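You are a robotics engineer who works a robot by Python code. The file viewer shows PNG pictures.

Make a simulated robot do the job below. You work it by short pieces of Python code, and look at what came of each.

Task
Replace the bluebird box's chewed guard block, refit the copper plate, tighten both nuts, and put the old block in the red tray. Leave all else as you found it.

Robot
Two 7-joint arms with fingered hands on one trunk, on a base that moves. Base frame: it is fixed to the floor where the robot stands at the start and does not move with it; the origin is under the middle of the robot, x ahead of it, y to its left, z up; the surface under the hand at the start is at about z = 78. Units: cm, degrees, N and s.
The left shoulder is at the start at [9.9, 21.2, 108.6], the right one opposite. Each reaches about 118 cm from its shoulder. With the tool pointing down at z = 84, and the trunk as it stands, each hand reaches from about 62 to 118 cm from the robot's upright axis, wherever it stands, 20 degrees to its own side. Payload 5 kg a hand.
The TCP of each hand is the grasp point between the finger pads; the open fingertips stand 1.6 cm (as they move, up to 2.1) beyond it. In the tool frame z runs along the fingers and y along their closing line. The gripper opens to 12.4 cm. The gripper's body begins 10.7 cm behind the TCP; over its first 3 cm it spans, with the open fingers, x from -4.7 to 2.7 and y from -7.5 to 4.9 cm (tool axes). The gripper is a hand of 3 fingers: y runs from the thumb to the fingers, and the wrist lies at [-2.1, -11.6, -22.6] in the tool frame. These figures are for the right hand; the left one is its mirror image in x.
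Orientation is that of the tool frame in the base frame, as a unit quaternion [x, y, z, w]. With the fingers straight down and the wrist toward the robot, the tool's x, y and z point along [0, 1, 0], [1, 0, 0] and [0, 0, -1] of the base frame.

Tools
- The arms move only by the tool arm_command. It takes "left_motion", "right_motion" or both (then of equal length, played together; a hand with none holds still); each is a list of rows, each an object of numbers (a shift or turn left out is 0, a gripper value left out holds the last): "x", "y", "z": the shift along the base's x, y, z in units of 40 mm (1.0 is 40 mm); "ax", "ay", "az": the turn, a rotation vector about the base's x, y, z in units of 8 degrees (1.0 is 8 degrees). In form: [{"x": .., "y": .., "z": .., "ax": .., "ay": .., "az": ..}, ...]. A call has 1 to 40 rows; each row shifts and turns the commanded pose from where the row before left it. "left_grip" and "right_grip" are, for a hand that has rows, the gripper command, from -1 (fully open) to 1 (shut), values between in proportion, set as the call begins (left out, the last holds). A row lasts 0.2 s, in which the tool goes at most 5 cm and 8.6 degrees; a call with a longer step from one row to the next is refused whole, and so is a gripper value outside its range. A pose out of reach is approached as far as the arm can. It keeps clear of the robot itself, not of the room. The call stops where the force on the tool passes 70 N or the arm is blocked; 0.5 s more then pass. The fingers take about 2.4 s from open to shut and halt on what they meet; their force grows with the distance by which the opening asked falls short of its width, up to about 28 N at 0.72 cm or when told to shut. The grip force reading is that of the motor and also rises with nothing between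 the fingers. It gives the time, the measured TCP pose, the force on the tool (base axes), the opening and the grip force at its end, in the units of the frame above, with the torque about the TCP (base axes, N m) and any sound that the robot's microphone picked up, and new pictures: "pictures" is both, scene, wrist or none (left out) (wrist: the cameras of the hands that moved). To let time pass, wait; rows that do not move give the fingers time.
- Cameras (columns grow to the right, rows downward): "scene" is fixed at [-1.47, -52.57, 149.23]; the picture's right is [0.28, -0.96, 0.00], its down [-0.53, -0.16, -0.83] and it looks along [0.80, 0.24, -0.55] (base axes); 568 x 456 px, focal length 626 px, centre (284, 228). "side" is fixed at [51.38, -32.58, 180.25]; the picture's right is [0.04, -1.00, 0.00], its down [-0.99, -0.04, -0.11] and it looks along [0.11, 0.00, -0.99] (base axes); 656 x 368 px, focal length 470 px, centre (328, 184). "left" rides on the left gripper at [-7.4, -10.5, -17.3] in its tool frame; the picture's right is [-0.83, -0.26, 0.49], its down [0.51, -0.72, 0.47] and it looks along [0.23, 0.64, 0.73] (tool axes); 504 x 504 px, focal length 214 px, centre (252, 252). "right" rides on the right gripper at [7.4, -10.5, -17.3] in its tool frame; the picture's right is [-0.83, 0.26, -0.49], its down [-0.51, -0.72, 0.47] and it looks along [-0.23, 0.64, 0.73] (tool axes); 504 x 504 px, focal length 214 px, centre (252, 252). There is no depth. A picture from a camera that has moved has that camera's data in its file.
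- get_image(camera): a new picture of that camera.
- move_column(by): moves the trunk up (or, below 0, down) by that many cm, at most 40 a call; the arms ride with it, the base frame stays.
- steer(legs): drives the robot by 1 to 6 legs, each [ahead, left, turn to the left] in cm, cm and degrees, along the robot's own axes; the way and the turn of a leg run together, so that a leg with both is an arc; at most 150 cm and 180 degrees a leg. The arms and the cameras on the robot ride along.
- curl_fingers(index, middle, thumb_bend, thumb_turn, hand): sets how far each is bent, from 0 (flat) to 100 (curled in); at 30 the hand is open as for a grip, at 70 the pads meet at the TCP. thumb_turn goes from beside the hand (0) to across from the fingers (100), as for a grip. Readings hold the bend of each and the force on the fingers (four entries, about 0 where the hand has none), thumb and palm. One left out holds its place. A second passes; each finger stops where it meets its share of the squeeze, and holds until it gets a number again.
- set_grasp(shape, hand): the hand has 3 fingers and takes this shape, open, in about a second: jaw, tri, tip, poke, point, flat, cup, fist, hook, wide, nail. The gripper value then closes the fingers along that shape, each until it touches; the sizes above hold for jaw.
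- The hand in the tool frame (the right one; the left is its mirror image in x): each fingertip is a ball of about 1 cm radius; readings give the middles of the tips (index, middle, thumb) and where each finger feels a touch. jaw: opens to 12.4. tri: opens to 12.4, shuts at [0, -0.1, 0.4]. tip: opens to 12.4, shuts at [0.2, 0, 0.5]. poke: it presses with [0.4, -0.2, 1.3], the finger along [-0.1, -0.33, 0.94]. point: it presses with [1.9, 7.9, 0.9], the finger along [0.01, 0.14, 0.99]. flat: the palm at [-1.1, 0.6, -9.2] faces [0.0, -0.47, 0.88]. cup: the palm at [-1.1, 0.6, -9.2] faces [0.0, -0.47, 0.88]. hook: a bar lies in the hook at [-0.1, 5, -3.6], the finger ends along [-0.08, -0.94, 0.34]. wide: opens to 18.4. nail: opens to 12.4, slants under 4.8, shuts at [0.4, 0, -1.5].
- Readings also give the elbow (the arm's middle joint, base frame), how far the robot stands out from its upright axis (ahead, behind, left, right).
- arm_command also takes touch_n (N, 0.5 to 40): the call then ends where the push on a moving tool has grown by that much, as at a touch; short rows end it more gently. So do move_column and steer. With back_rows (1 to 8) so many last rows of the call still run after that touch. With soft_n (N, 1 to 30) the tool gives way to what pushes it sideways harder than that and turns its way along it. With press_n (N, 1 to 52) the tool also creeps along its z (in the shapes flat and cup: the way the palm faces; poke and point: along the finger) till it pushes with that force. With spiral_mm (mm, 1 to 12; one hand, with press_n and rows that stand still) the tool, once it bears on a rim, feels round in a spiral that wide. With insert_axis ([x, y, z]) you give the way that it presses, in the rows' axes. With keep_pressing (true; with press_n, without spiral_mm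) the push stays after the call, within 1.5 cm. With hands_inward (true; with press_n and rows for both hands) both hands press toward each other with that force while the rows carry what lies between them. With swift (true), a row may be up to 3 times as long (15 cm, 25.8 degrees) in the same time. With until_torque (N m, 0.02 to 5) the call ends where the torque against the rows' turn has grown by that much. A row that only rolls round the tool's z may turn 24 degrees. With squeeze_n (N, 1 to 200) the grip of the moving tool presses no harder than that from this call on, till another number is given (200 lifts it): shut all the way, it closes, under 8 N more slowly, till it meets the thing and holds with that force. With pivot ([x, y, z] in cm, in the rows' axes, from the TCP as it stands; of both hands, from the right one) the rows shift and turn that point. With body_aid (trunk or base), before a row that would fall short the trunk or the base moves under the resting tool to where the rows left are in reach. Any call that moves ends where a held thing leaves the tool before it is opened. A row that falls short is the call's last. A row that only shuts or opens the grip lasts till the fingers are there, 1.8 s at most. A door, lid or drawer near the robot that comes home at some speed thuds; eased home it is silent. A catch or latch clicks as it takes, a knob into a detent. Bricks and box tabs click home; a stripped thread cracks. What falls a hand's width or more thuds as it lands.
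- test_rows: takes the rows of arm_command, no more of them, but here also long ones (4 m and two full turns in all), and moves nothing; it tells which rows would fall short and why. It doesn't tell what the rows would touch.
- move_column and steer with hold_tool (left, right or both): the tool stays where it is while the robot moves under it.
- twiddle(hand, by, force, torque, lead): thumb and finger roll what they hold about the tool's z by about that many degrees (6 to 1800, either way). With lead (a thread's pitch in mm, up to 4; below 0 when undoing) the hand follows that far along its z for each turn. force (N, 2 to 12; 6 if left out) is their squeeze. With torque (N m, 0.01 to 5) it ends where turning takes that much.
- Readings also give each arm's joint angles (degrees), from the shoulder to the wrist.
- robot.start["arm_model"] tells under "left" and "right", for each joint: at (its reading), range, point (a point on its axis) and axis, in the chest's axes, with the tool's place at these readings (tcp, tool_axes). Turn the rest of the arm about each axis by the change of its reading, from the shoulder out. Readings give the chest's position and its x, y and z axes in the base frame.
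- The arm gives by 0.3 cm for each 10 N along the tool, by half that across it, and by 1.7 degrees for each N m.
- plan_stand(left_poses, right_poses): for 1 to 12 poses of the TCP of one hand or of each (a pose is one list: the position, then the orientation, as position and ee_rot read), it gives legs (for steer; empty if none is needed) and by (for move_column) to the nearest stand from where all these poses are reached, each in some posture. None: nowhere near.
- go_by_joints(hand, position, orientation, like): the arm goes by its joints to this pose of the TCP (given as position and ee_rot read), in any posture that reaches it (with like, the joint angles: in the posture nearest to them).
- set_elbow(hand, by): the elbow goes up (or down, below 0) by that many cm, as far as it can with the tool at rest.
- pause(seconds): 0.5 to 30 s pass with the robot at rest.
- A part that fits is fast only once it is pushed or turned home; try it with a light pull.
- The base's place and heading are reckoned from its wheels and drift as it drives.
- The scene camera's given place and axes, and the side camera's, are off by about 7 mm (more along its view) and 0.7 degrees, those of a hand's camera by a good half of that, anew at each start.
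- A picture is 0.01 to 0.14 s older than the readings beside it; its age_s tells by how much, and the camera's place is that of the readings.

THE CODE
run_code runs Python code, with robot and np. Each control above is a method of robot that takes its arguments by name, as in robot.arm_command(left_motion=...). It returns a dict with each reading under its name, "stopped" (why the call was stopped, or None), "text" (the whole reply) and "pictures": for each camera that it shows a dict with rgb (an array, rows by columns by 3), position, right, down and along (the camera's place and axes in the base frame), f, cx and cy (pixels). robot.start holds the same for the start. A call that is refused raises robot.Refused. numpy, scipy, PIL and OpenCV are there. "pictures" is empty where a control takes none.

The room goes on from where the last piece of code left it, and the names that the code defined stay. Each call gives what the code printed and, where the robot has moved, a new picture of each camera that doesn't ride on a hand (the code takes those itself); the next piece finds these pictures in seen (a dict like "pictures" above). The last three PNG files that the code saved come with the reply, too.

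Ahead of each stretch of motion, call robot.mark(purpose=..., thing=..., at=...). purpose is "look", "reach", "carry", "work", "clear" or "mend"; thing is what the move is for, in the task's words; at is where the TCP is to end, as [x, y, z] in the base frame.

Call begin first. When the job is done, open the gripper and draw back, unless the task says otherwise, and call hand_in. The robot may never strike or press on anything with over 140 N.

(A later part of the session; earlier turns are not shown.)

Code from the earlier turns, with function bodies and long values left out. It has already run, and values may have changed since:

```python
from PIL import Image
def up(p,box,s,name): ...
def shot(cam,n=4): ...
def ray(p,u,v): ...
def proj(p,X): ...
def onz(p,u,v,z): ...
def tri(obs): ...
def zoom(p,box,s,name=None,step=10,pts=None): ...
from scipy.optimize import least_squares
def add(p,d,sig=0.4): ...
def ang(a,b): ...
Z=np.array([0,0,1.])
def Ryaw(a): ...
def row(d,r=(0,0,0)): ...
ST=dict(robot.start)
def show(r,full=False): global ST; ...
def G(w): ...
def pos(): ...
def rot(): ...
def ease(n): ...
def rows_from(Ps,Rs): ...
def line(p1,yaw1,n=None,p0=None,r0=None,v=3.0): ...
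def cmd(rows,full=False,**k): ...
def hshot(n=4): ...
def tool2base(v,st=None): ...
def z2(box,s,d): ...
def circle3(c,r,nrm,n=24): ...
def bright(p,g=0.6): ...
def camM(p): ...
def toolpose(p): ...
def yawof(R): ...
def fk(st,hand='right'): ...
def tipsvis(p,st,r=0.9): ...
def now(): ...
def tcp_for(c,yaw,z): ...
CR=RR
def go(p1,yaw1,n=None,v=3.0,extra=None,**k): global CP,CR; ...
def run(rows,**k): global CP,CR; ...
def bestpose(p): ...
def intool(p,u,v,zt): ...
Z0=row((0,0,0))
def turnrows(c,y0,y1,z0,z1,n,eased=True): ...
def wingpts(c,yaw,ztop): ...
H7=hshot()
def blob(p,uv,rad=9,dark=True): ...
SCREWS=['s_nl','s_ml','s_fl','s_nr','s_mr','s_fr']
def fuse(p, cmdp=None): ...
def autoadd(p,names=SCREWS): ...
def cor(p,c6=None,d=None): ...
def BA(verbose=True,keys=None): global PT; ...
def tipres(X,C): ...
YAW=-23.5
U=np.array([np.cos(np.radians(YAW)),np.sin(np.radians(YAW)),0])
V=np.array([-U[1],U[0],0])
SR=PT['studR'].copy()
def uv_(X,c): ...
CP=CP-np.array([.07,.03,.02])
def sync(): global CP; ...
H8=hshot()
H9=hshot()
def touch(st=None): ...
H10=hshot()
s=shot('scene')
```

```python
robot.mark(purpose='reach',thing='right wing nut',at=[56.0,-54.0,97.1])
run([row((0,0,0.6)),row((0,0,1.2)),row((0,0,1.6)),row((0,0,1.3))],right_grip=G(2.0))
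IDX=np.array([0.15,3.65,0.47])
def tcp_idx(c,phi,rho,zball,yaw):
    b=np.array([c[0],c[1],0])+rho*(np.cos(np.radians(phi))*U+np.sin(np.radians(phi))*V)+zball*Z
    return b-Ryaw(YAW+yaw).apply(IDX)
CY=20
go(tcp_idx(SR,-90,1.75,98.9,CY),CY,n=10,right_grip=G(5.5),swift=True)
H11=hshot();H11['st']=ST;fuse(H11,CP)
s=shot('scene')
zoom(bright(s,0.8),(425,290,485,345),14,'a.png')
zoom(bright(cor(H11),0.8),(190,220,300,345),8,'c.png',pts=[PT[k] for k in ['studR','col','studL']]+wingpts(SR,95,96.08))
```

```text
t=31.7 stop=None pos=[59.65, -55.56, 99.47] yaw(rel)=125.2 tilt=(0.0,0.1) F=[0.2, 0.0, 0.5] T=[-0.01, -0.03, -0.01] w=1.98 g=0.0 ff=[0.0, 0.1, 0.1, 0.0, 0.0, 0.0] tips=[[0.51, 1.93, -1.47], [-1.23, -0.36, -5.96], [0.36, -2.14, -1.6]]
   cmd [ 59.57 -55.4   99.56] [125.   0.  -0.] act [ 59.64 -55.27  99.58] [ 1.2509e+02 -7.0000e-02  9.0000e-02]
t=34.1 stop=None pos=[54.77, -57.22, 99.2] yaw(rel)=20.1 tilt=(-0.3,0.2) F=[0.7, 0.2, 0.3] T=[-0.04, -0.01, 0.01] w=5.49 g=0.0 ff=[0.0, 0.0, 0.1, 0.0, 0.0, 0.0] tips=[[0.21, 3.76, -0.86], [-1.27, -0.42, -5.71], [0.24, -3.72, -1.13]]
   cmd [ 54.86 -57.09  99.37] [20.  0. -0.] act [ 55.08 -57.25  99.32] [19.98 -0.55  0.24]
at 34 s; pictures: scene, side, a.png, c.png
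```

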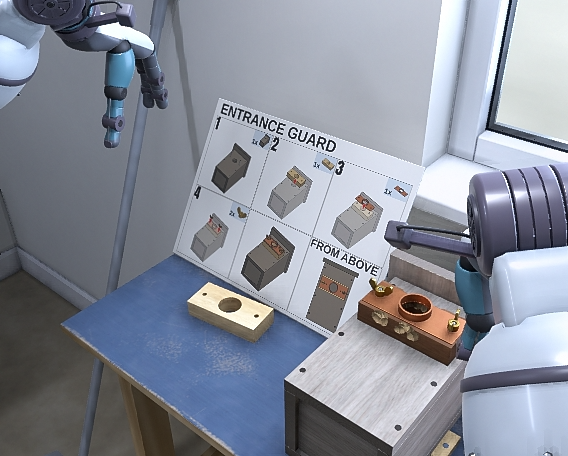

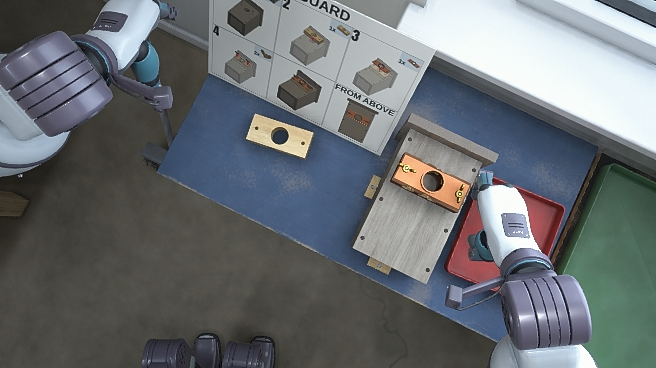

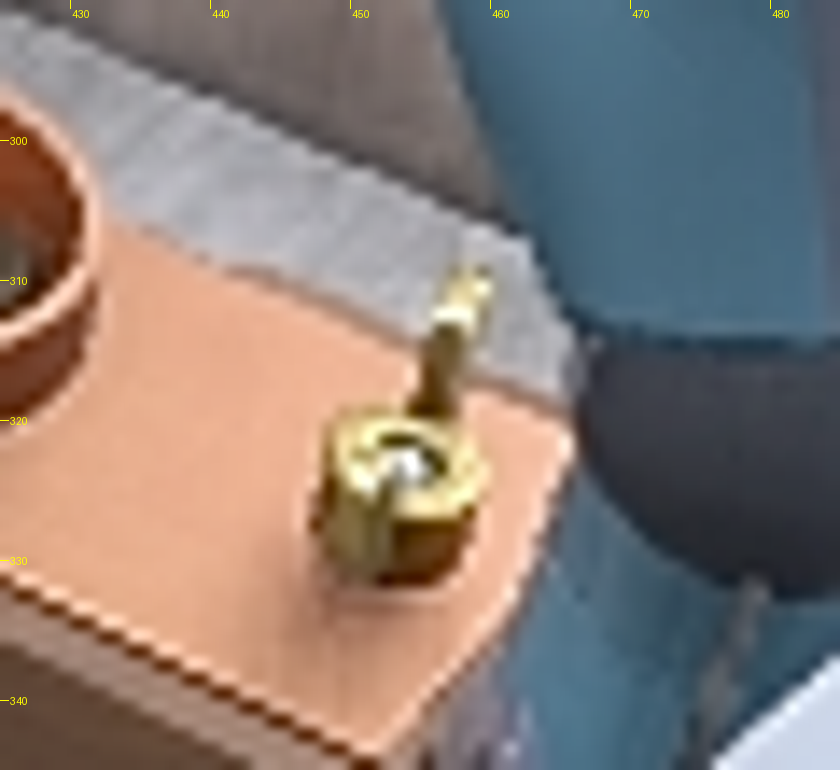

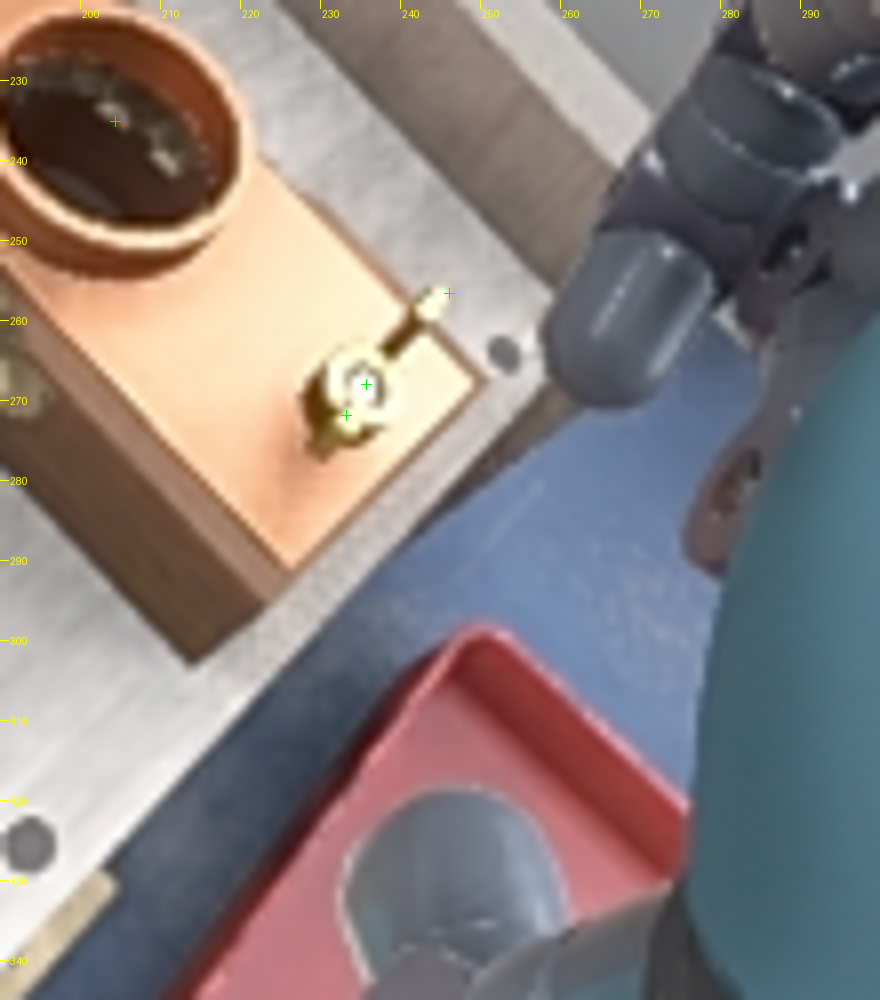

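```python
REF_s=s; REF_h=H11
for z in [97.1,97.3]:
    w=uv_(onz(cor(H11),244.5,257.5,z),SR); print(w,'wing phi',np.degrees(np.arctan2(w[1],w[0])), np.hypot(w[0],w[1]))
IDX=np.array([0.15,4.75,0.45])
go(tcp_idx(SR,-85,1.9,97.0,CY),CY,n=5,right_grip=G(7.5))
H12=hshot();H12['st']=ST;fuse(H12,CP)
s=shot('scene')
zoom(bright(s,0.8),(425,290,485,345),14,'a.png')
zoom(bright(cor(H12),0.8),(190,210,300,335),8,'c.png',pts=[PT[k] for k in ['studR','col','studL']]+tipsvis(H12,ST))
```

```text
[ 1.23  0.19 97.1 ] wing phi 8.781162734385465 1.2445882853377659
[ 1.05  0.19 97.3 ] wing phi 10.256819841696394 1.0670520137275408
t=35.5 stop=None pos=[53.82, -57.32, 97.39] yaw(rel)=20.2 tilt=(-0.4,0.1) F=[0.7, -0.8, -0.1] T=[-0.01, -0.02, -0.03] w=7.37 g=0.0 ff=[0.0, 0.1, 0.0, 0.0, 0.0, 0.1] tips=[[-0.04, 4.67, 0.53], [-1.27, -0.42, -5.71], [-0.04, -4.77, 0.41]]
   cmd [ 53.86 -57.22  97.45] [20.  0. -0.] act [ 53.89 -57.2   97.3 ] [ 2.018e+01 -3.000e-01 -2.000e-02]
at 35 s; pictures: scene, side, a.png, c.png
```

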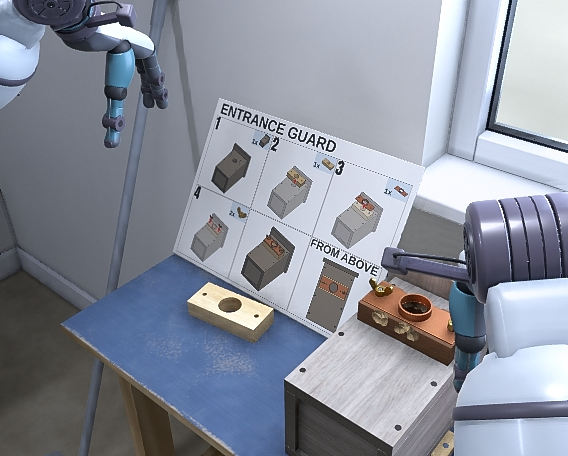

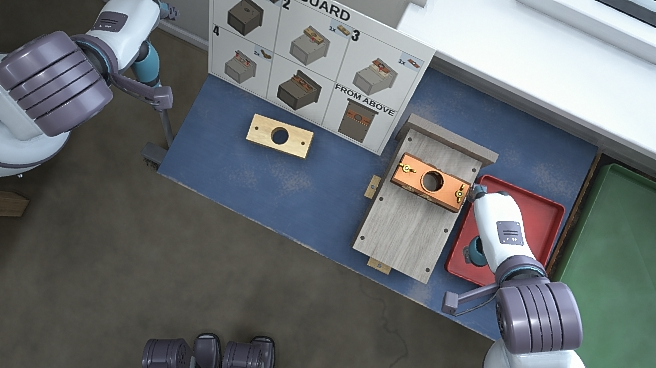

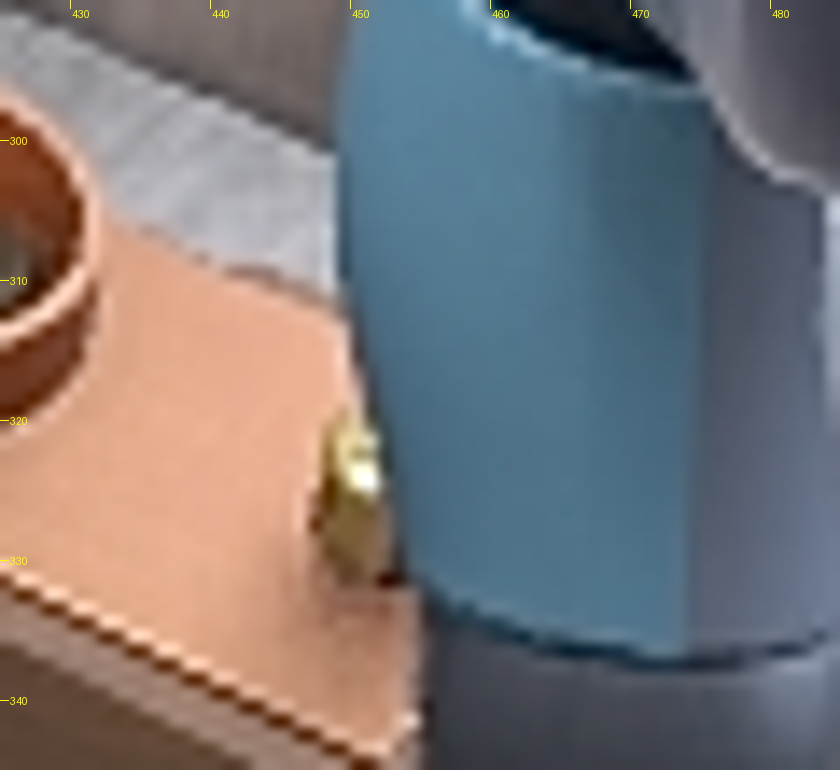

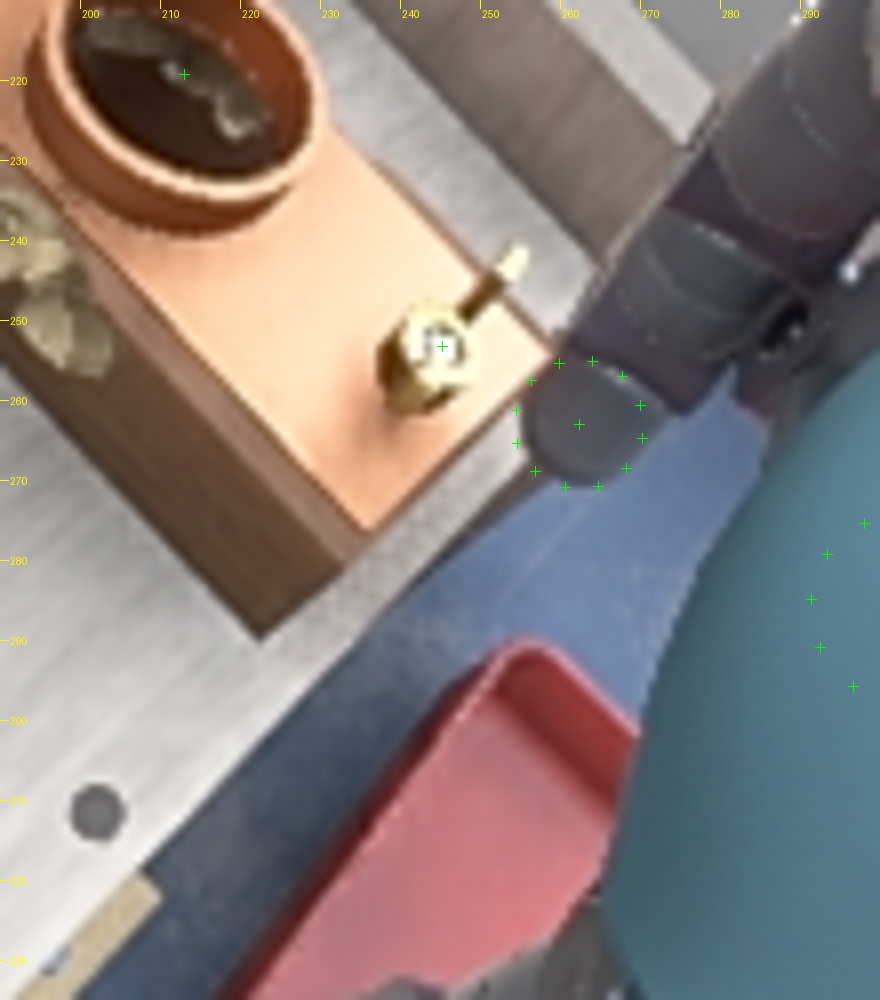

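```python
IDX=np.array([-0.04,4.67,0.53])
def circ(c,ph0,ph1,z0,z1,yaw,rho=1.72,step=26,**k):
    n=int(np.ceil(abs(ph1-ph0)/step)); 
    w=np.ones(n+2); w[0]=0.5; w[-1]=0.35; w[-2]=0.7
    s=np.r_[0,np.cumsum(w)]/w.sum()
    Ps=[tcp_idx(c,ph0+(ph1-ph0)*a,rho,z0+(z1-z0)*a,yaw) for a in s]; Rs=[Ryaw(YAW+yaw)]*len(s); Ps[0]=CP; Rs[0]=CR
    rows=rows_from(Ps,Rs); assert len(rows)<=40,len(rows)
    return run(rows,**k)
robot.mark(purpose='work',thing='right wing nut',at=list(map(float,tcp_idx(SR,514,1.72,96.7,CY))))
go(tcp_idx(SR,-75,1.8,96.68,CY),CY,n=1)
circ(SR,-75,514,96.68,96.72,CY)
H13=hshot();H13['st']=ST;fuse(H13,CP)
s=shot('scene');d=shot('side')
zoom(bright(s,0.8),(425,290,485,345),14,'a.png');zoom(bright(d,0.8),(430,160,490,220),14,'b.png')
zoom(bright(cor(H13),0.9),(220,210,300,290),12,'c.png',pts=[PT[k] for k in ['studR']])
```

```text
t=36.1 stop=None pos=[54.27, -56.99, 97.2] yaw(rel)=20.2 tilt=(-0.2,0.1) F=[0.3, -0.1, 0.8] T=[0.01, 0.03, 0.02] w=7.37 g=0.1 ff=[0.0, 0.0, 0.1, 0.1, 0.1, 0.0] tips=[[-0.04, 4.67, 0.53], [-1.27, -0.42, -5.71], [-0.04, -4.77, 0.41]]
   cmd [ 54.29 -57.01  97.21] [20.  0. -0.] act [ 54.47 -57.    97.12] [20.22 -0.23 -0.11]
t=41.5 stop=None pos=[53.57, -53.91, 97.24] yaw(rel)=20.3 tilt=(-0.2,0.1) F=[1.8, 1.7, 0.5] T=[0.01, -0.01, 0.08] w=7.51 g=0.0 ff=[2.2, 0.0, 0.0, 0.1, 0.0, 0.1] tips=[[0.03, 4.57, 0.48], [-1.27, -0.42, -5.71], [-0.04, -4.77, 0.41]]
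    right_touch: [[-0.7, 4.39, 0.49], -, -]
   cmd [ 53.43 -53.92  97.25] [20.  0. -0.] act [ 53.52 -53.87  97.2 ] [20.2  -0.12 -0.06]
at 42 s; pictures: scene, side, a.png, b.png, c.png
```

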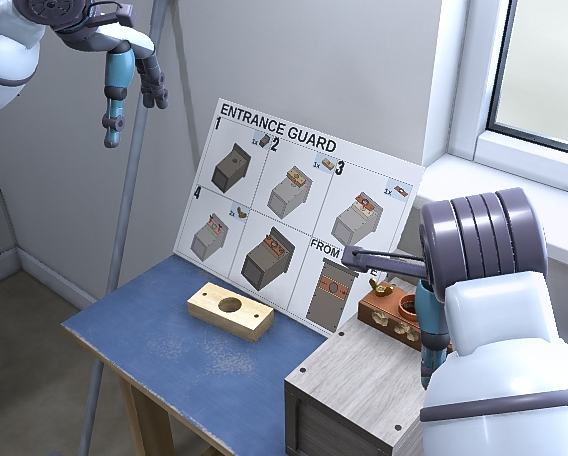

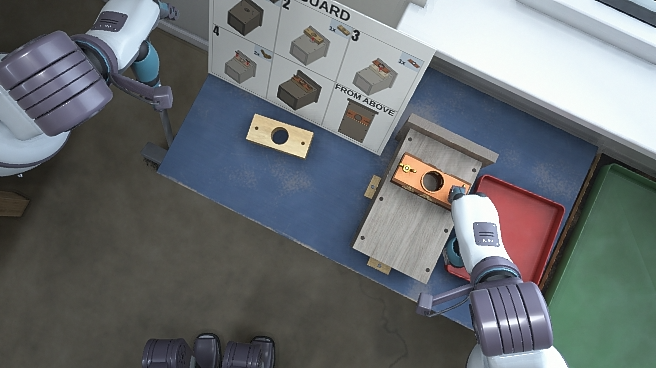

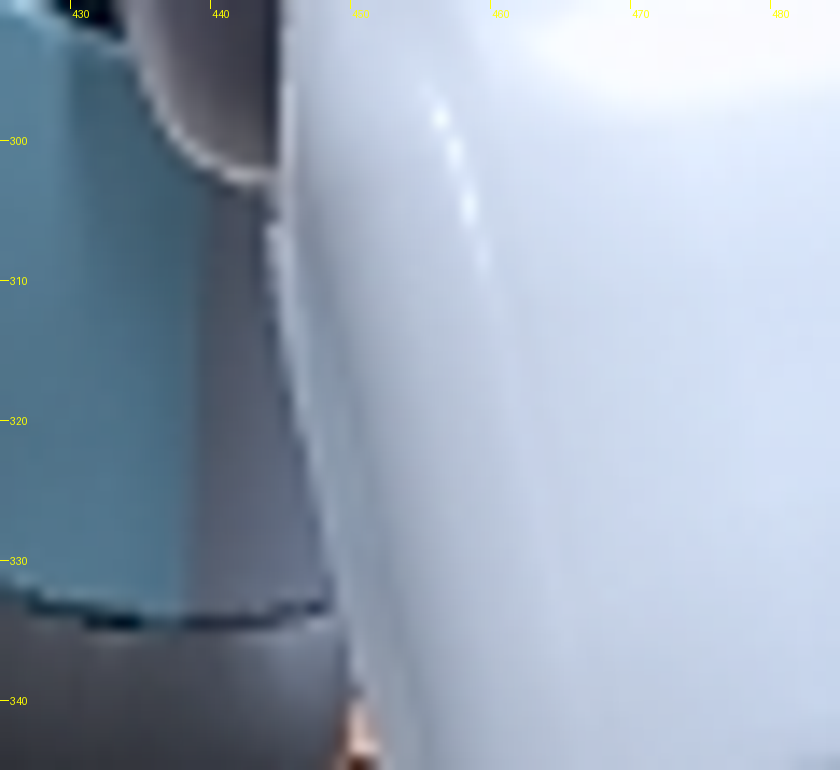

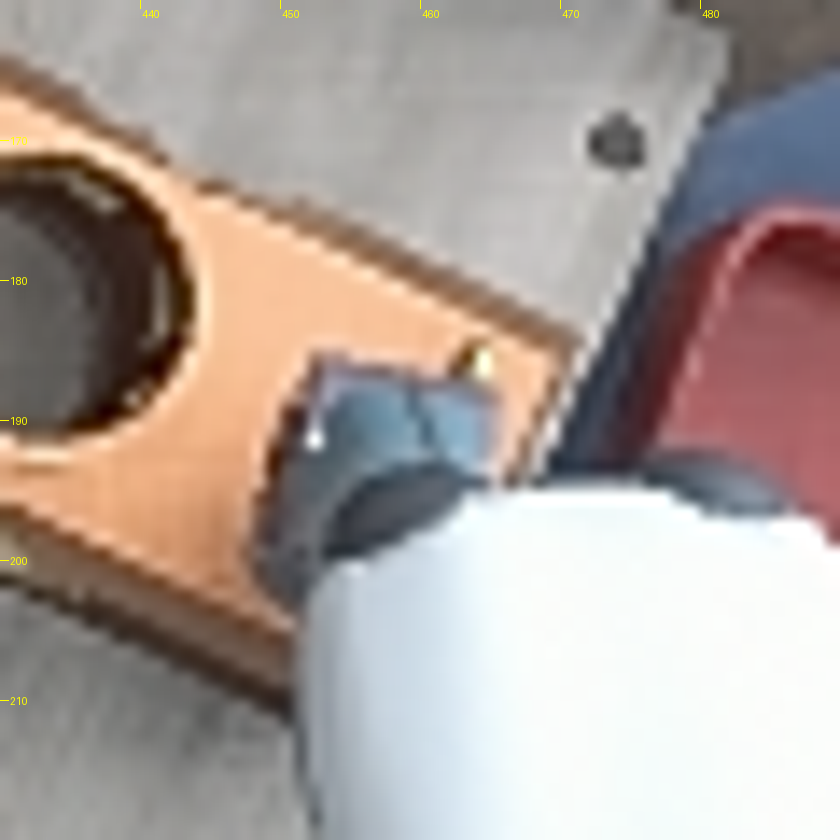

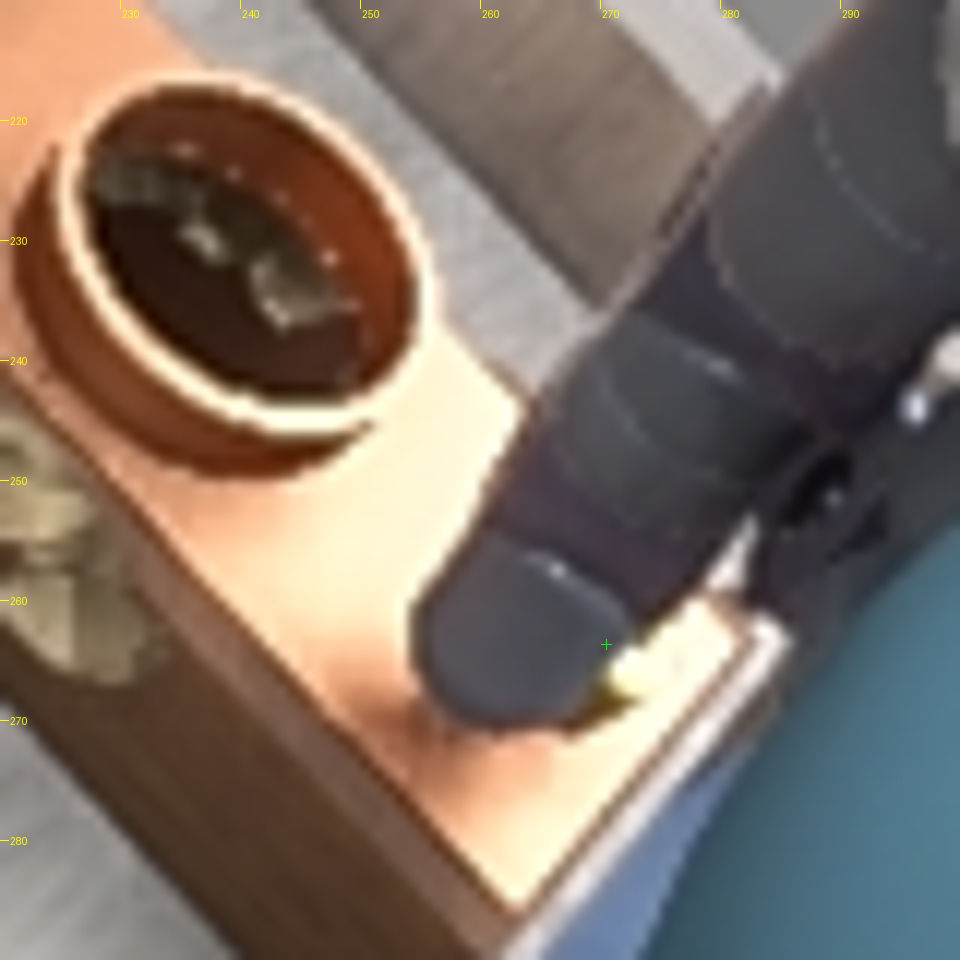

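```python
circ(SR,514,694,96.72,96.75,CY)
H14=hshot();H14['st']=ST;fuse(H14,CP)
def hubfit(p,c,zs,r=0.68): return sum([circle3(np.array([c[0],c[1],z]),r,Z,10) for z in zs],[])
def locate(p,names=SCREWS):
    # pose offset of one hand picture from the box's screws
    ob=[]
    for k in names:
        if (PT[k]-p['position'])@p['along']<5: continue
        uv=proj(cor(p,d=np.zeros(6)),PT[k]); q=blob(p,uv,rad=11)
        if q is not None: ob.append((k,q))
    f=lambda d:np.r_[np.concatenate([(proj(cor(p,d=d),PT[k])-q)/0.25 for k,q in ob]+[np.zeros(0)]),d/np.array([.1,.1,.1,.08,.08,.08])]
    s=least_squares(f,np.zeros(6),loss='soft_l1'); p['off']=s.x; print('located',[k for k,q in ob],s.x.round(2),np.abs(s.fun[:-6]*.25).max(initial=0).round(2))
def nutview(p,c,s=20,half=20,pts=None,g=1.2):
    q=cor(p);u,v=proj(q,c).round().astype(int)
    return zoom(bright(q,g),(u-half,v-half-3,u+half,v+half-3),s,pts=[c]+(pts or []))
for h in [H12,H14]: locate(h)
def pair(ims,name):
    W=Image.new('RGB',(sum(i.width for i in ims),max(i.height for i in ims)));x=0
    for i in ims: W.paste(i,(x,0));x+=i.width
    W.save(name)
pair([nutview(h,SR,17,pts=[SR+[0,0,k*0.5] for k in [-2,-1,1,2]]) for h in [H12,H14]],'c.png')
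```

```text
t=43.9 stop=None pos=[55.63, -56.61, 97.14] yaw(rel)=20.0 tilt=(-0.1,0.1) F=[-0.4, -2.0, 0.3] T=[0.0, 0.03, -0.11] w=7.65 g=0.0 ff=[1.8, 0.0, 0.0, 0.0, 0.0, 0.1] tips=[[0.08, 4.83, 0.53], [-1.27, -0.42, -5.71], [-0.04, -4.77, 0.41]]
    right_touch: [[0.76, 4.93, 0.08], -, -]
   cmd [ 55.67 -56.54  97.28] [20.  0. -0.] act [ 55.86 -56.59  97.03] [ 1.993e+01 -1.500e-01 -1.000e-02]
located ['s_nl', 's_ml', 's_fl', 's_nr', 's_mr'] [ 0.08 -0.01 -0.07  0.    0.   -0.01] 0.24
located ['s_ml', 's_fl', 's_nr', 's_mr'] [ 0.04 -0.07 -0.01  0.01  0.02 -0.01] 0.14
at 44 s; pictures: scene, side, c.png
```

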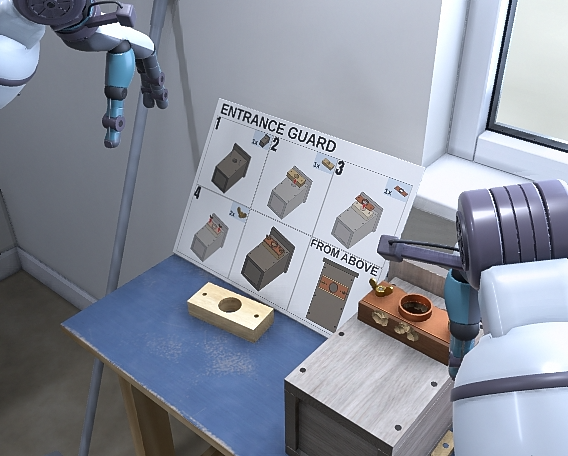

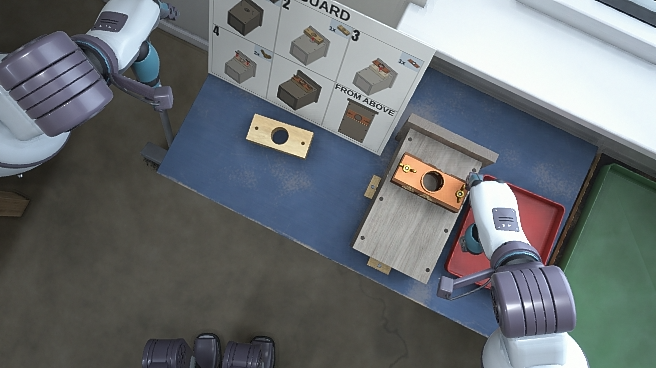

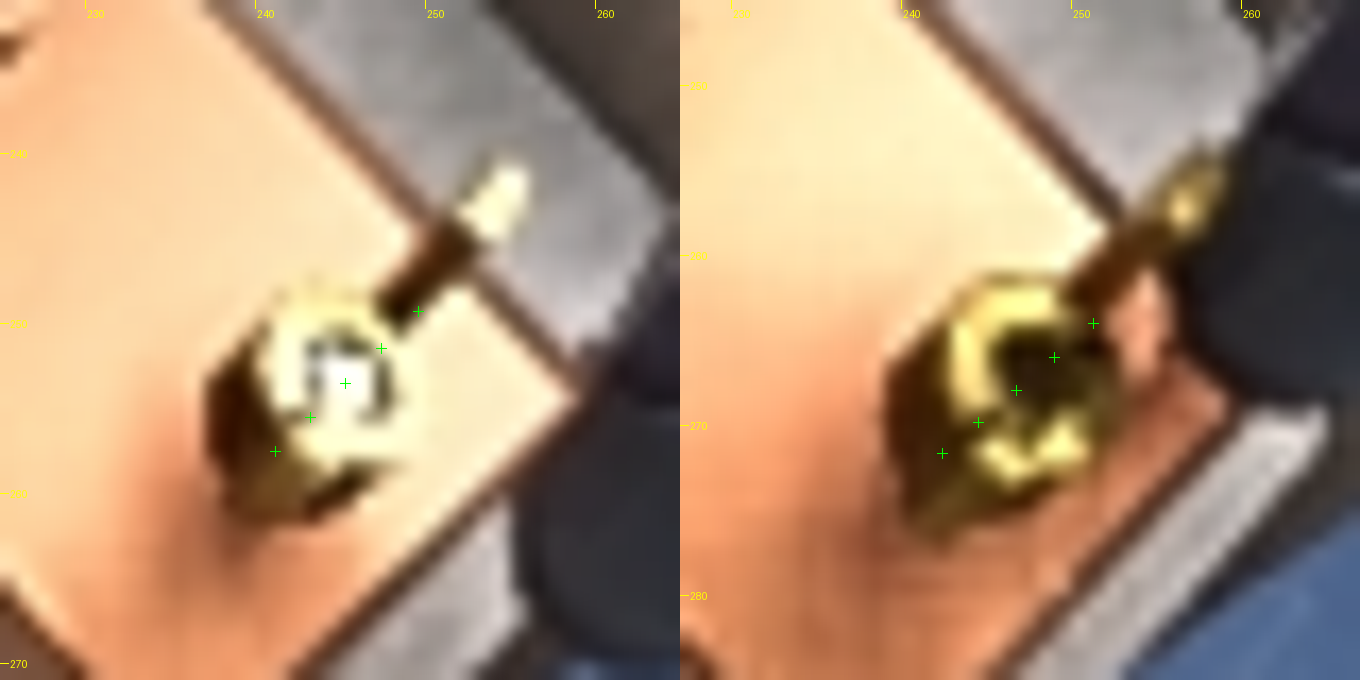

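```python
circ(SR,694,694+720,96.78,96.95,CY)
H15=hshot();H15['st']=ST;fuse(H15,CP);locate(H15)
pair([nutview(h,SR,17,pts=[SR+[0,0,k*0.5] for k in [-2,-1,1,2]],g=0.8) for h in [H14,H15]],'c.png')
```

```text
t=50.3 stop=None pos=[55.6, -56.63, 97.35] yaw(rel)=20.0 tilt=(0.0,-0.0) F=[0.8, -0.7, 0.1] T=[0.0, 0.01, 0.0] w=7.31 g=0.1 ff=[0.0, 0.0, 0.2, 0.1, 0.1, 0.1] tips=[[0.03, 4.73, 0.38], [-1.27, -0.42, -5.71], [-0.04, -4.77, 0.41]]
   cmd [ 55.67 -56.54  97.48] [20.  0. -0.] act [ 55.83 -56.64  97.23] [ 2.016e+01 -1.000e-02  0.000e+00]
located ['s_ml', 's_fl', 's_nr', 's_mr'] [ 0.1  -0.02 -0.    0.02  0.02  0.  ] 0.13
at 50 s; pictures: scene, side, c.png
```

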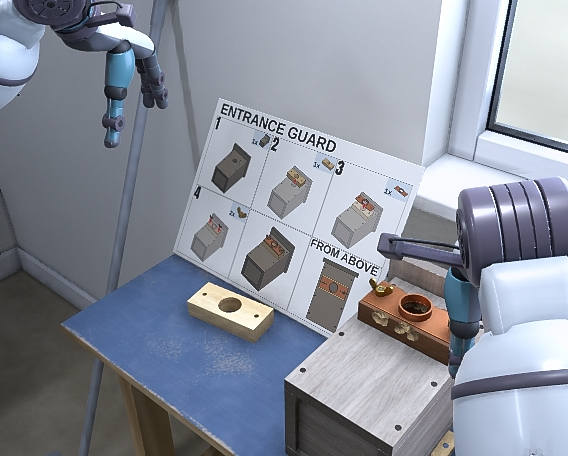

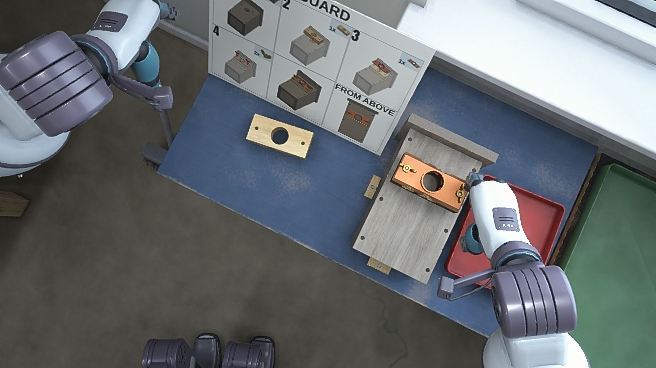

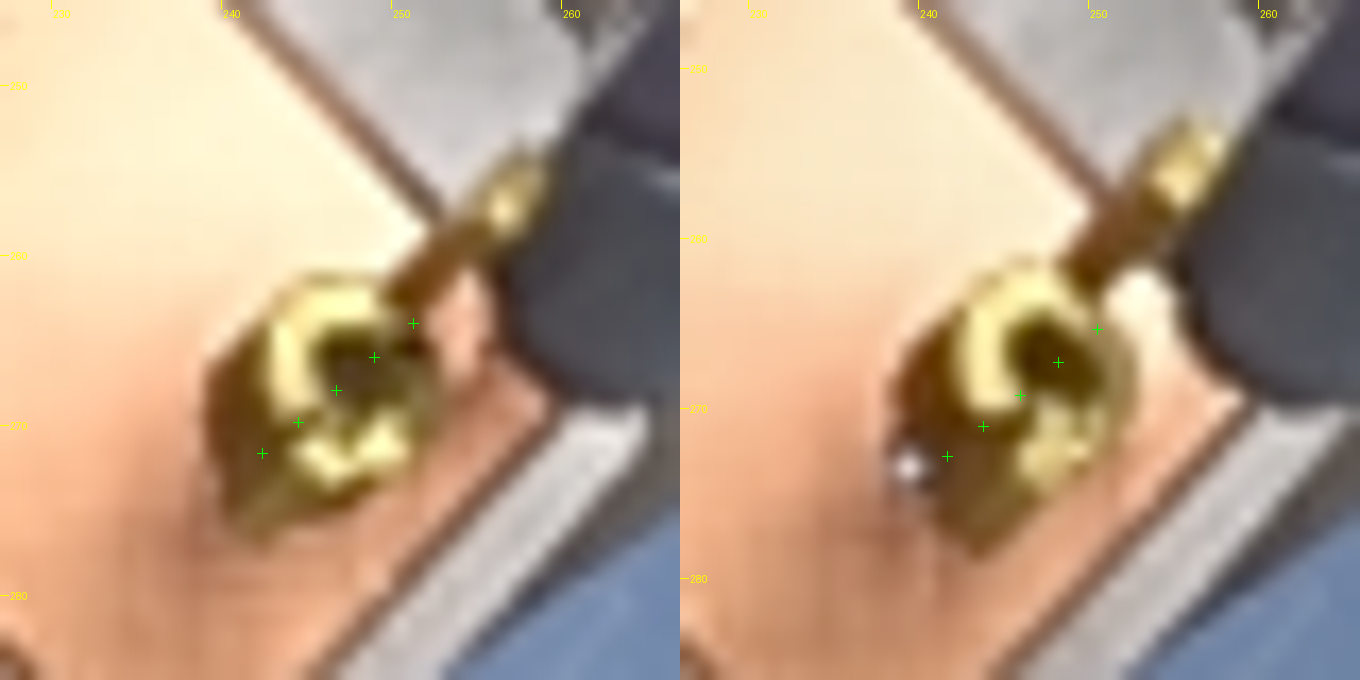

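```python
circ(SR,1414,1414+50,96.95,96.97,CY,step=16)
H16=hshot();H16['st']=ST;fuse(H16,CP);locate(H16)
pair([nutview(h,SR,17,pts=[SR+[0,0,k*0.5] for k in [-2,-1,1,2]],g=0.8) for h in [H15,H16]],'c.png')
```

```text
t=51.7 stop=None pos=[56.28, -55.27, 97.4] yaw(rel)=20.0 tilt=(0.0,-0.0) F=[-0.1, 0.7, 0.3] T=[0.02, 0.01, 0.01] w=7.39 g=0.0 ff=[0.0, 0.0, 0.1, 0.0, 0.0, 0.0] tips=[[0.03, 4.73, 0.38], [-1.27, -0.42, -5.71], [-0.04, -4.77, 0.41]]
   cmd [ 56.27 -55.21  97.5 ] [20.  0. -0.] act [ 56.32 -55.31  97.36] [20.09 -0.2  -0.03]
located ['s_nl', 's_ml', 's_fl', 's_nr', 's_mr'] [ 0.06  0.   -0.08  0.05  0.01 -0.02] 0.2
at 52 s; pictures: scene, side, c.png
```

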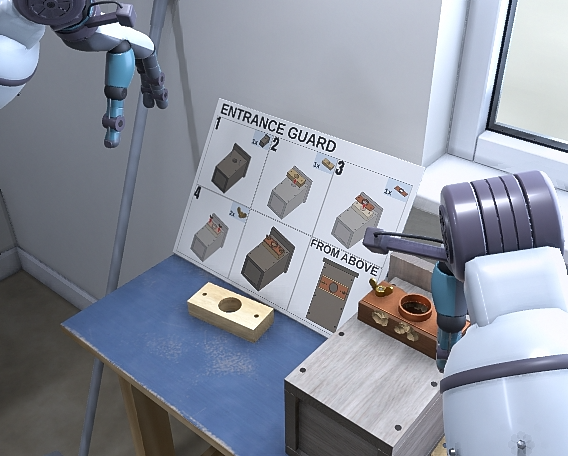

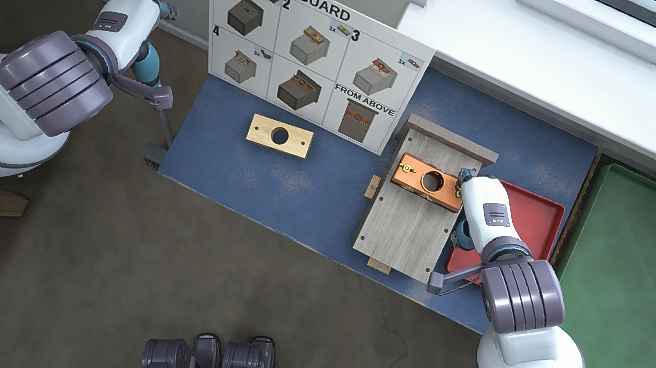

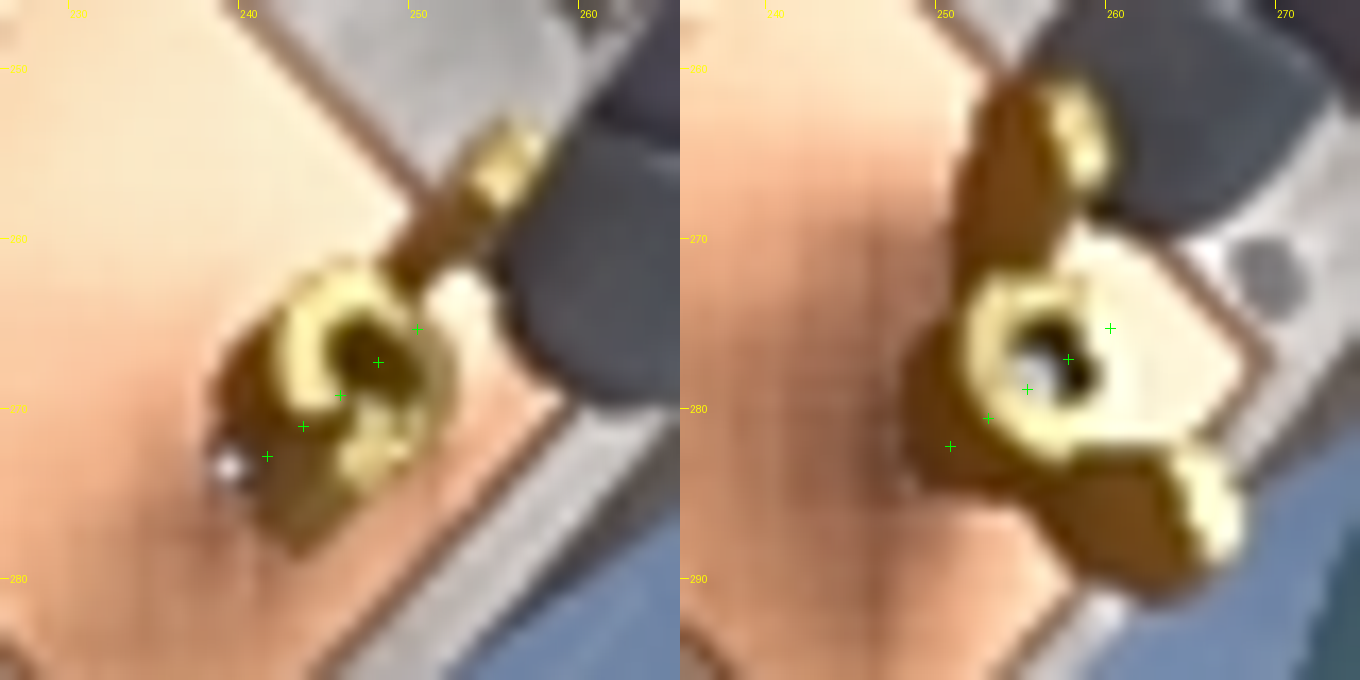

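```python
for z in [97.45,97.6]:
    a=onz(cor(H16),258.4,263.0,z); b=onz(cor(H16),266.6,286.0,z); d=a-b
    print(uv_(a,SR),uv_(b,SR),'nut yaw',np.degrees(np.arctan2(d@V,d@U))-90)
robot.mark(purpose='reach',thing='right wing nut',at=list(map(float,tcp_for(SR,-28,95.0))))
run([row((0,0,0.9)),row((0,0,1.3))])
PC=np.array([0.39,-0.1,0])
go(tcp_for(SR,-28,98.2),-28,n=8,right_grip=G(2.3))
go(tcp_for(SR,-28,95.05),-28,n=5)
H17=hshot();H17['st']=ST;fuse(H17,CP);locate(H17)
zoom(bright(cor(H17),0.8),(220,250,300,345),10,'c.png',pts=[SR,SR+[0,0,.37]])
```

```text
[ 0.67  1.08 97.45] [-0.68 -1.16 97.45] nut yaw -31.19202804175039
[ 0.53  1.09 97.6 ] [-0.81 -1.13 97.6 ] nut yaw -31.19202804175034
t=52.6 stop=None pos=[56.35, -55.34, 99.63] yaw(rel)=20.0 tilt=(-0.1,-0.1) F=[0.3, 0.4, 0.5] T=[-0.01, -0.01, -0.01] w=7.39 g=0.0 ff=[0.0, 0.0, 0.0, 0.0, 0.1, 0.0] tips=[[0.03, 4.73, 0.38], [-1.27, -0.42, -5.71], [-0.04, -4.77, 0.41]]
   cmd [ 56.27 -55.21  99.7 ] [20.  0. -0.] act [ 56.41 -55.28  99.57] [20.07 -0.22  0.09]
t=54.7 stop=None pos=[58.96, -56.01, 98.23] yaw(rel)=-27.9 tilt=(-0.1,0.1) F=[0.1, 0.9, 0.5] T=[0.03, -0.02, 0.03] w=2.29 g=0.0 ff=[0.0, 0.0, 0.0, 0.0, 0.0, 0.0] tips=[[0.5, 2.12, -1.45], [-1.19, -0.4, -5.7], [0.37, -2.15, -1.62]]
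   cmd [ 58.97 -55.88  98.2 ] [-28.   0.  -0.] act [ 59.07 -56.04  98.05] [-2.793e+01  5.000e-02  2.000e-02]
t=56.1 stop=None pos=[58.91, -55.96, 95.02] yaw(rel)=-27.9 tilt=(-0.1,0.0) F=[0.0, -0.3, 0.0] T=[0.01, 0.0, -0.02] w=2.33 g=0.0 ff=[0.1, 0.0, 0.1, 0.0, 0.0, 0.1] tips=[[0.49, 2.15, -1.55], [-1.36, -0.43, -5.7], [0.29, -2.17, -1.7]]
   cmd [ 58.97 -55.88  95.05] [-28.   0.  -0.] act [ 58.93 -56.    94.95] [-2.778e+01 -2.000e-02  7.000e-02]
located ['s_ml', 's_fl', 's_nr', 's_mr', 's_fr'] [ 0.11 -0.04 -0.04  0.01  0.   -0.02] 0.13
at 56 s; pictures: scene, side, c.png
```

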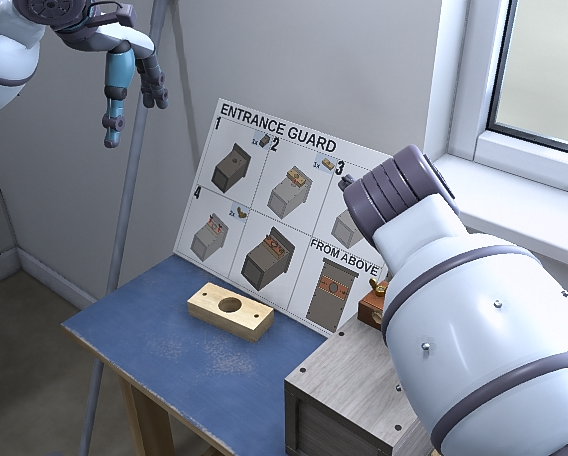

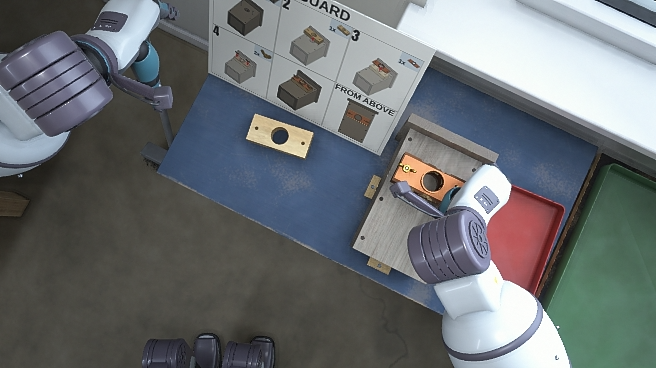

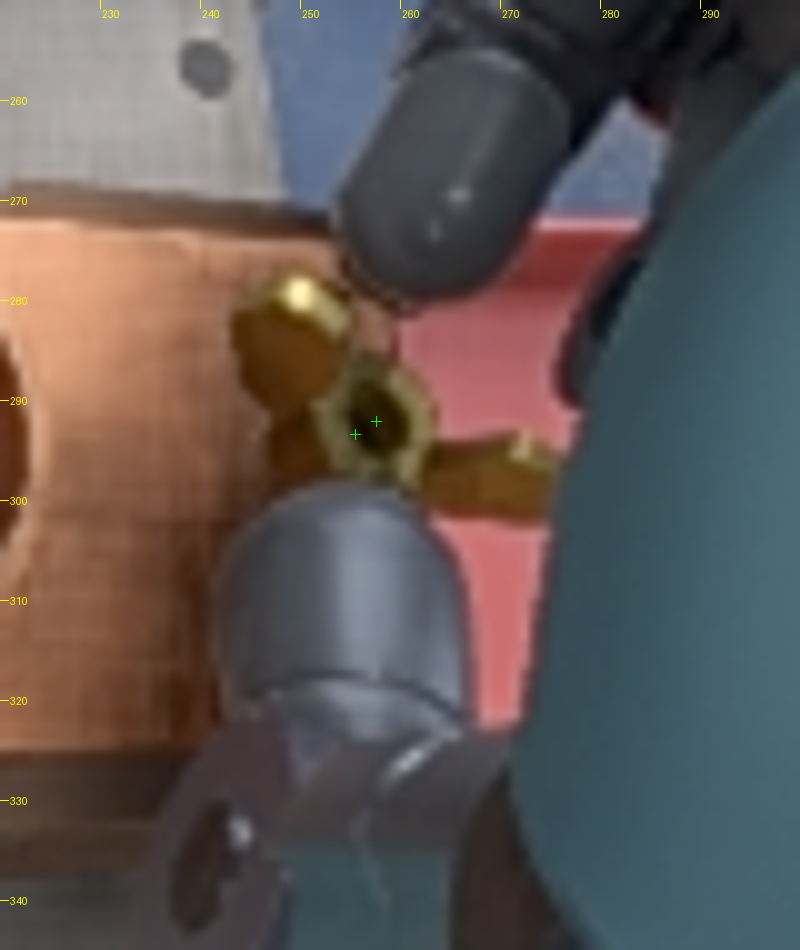

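```python
r=run([Z0]*5,right_grip=1,squeeze_n=7)
H18=hshot();H18['st']=ST;fuse(H18,CP);locate(H18)
GRIP_R=dict(CP=CP.copy(),yaw=-28,touch=touch(),tips=ST['right_fingertips'])
robot.mark(purpose='carry',thing='right wing nut',at=list(map(float,SR-8*U+1.5*V+[0,0,-4.3])))
r=run([row((0,0,d)) for d in [0.15,0.25,0.4,0.6,0.8]],touch_n=4)
H19=hshot();H19['st']=ST;fuse(H19,CP);locate(H19)
pair([zoom(bright(cor(h),0.8),(220,255,290,335),10,pts=[SR,SR+[0,0,.37]]) for h in [H18,H19]],'c.png')
```

```text
t=58.6 stop=None pos=[58.92, -55.97, 95.05] yaw(rel)=-27.9 tilt=(-0.1,0.0) F=[1.0, 0.5, 0.7] T=[0.04, 0.02, -0.01] w=0.58 g=5.2 ff=[5.2, 0.1, 0.1, 0.1, 4.8, 0.0] tips=[[0.6, 1.03, -1.38], [-1.19, -0.3, -6.83], [0.31, -1.77, -1.55]]
    left_mean force: [-0.04, 0.04, -0.04]
    right_mean force: [0.17, -0.17, 0.16]
    right_touch: [[0.45, 0.27, -1.33], -, [0.42, -0.97, -1.43]]
   cmd [ 58.97 -55.88  95.05] [-28.   0.  -0.] act [ 58.95 -56.01  94.99] [-27.79  -0.03   0.06]
located ['s_ml', 's_fl', 's_nr', 's_mr', 's_fr'] [ 0.11 -0.03 -0.03  0.01  0.01 -0.02] 0.12
t=60.2 stop=None pos=[58.93, -55.89, 97.25] yaw(rel)=-27.9 tilt=(0.0,-0.0) F=[-0.1, -0.3, 0.0] T=[-0.01, -0.04, 0.01] w=0.41 g=7.1 ff=[5.0, 0.1, 0.0, 0.0, 6.2, 0.0] tips=[[0.56, 0.92, -1.45], [-1.22, -0.25, -7.09], [0.31, -1.77, -1.55]]
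    right_touch: [[0.25, 0.23, -0.61], -, [0.32, -1.11, -0.7]]
   cmd [ 58.97 -55.88  97.25] [-28.   0.  -0.] act [ 59.01 -56.    97.26] [-27.73  -0.08   0.  ]
located ['s_ml', 's_fl', 's_nr', 's_mr', 's_fr'] [ 0.11  0.   -0.04 -0.01 -0.   -0.  ] 0.15
at 60 s; pictures: scene, side, c.png
```

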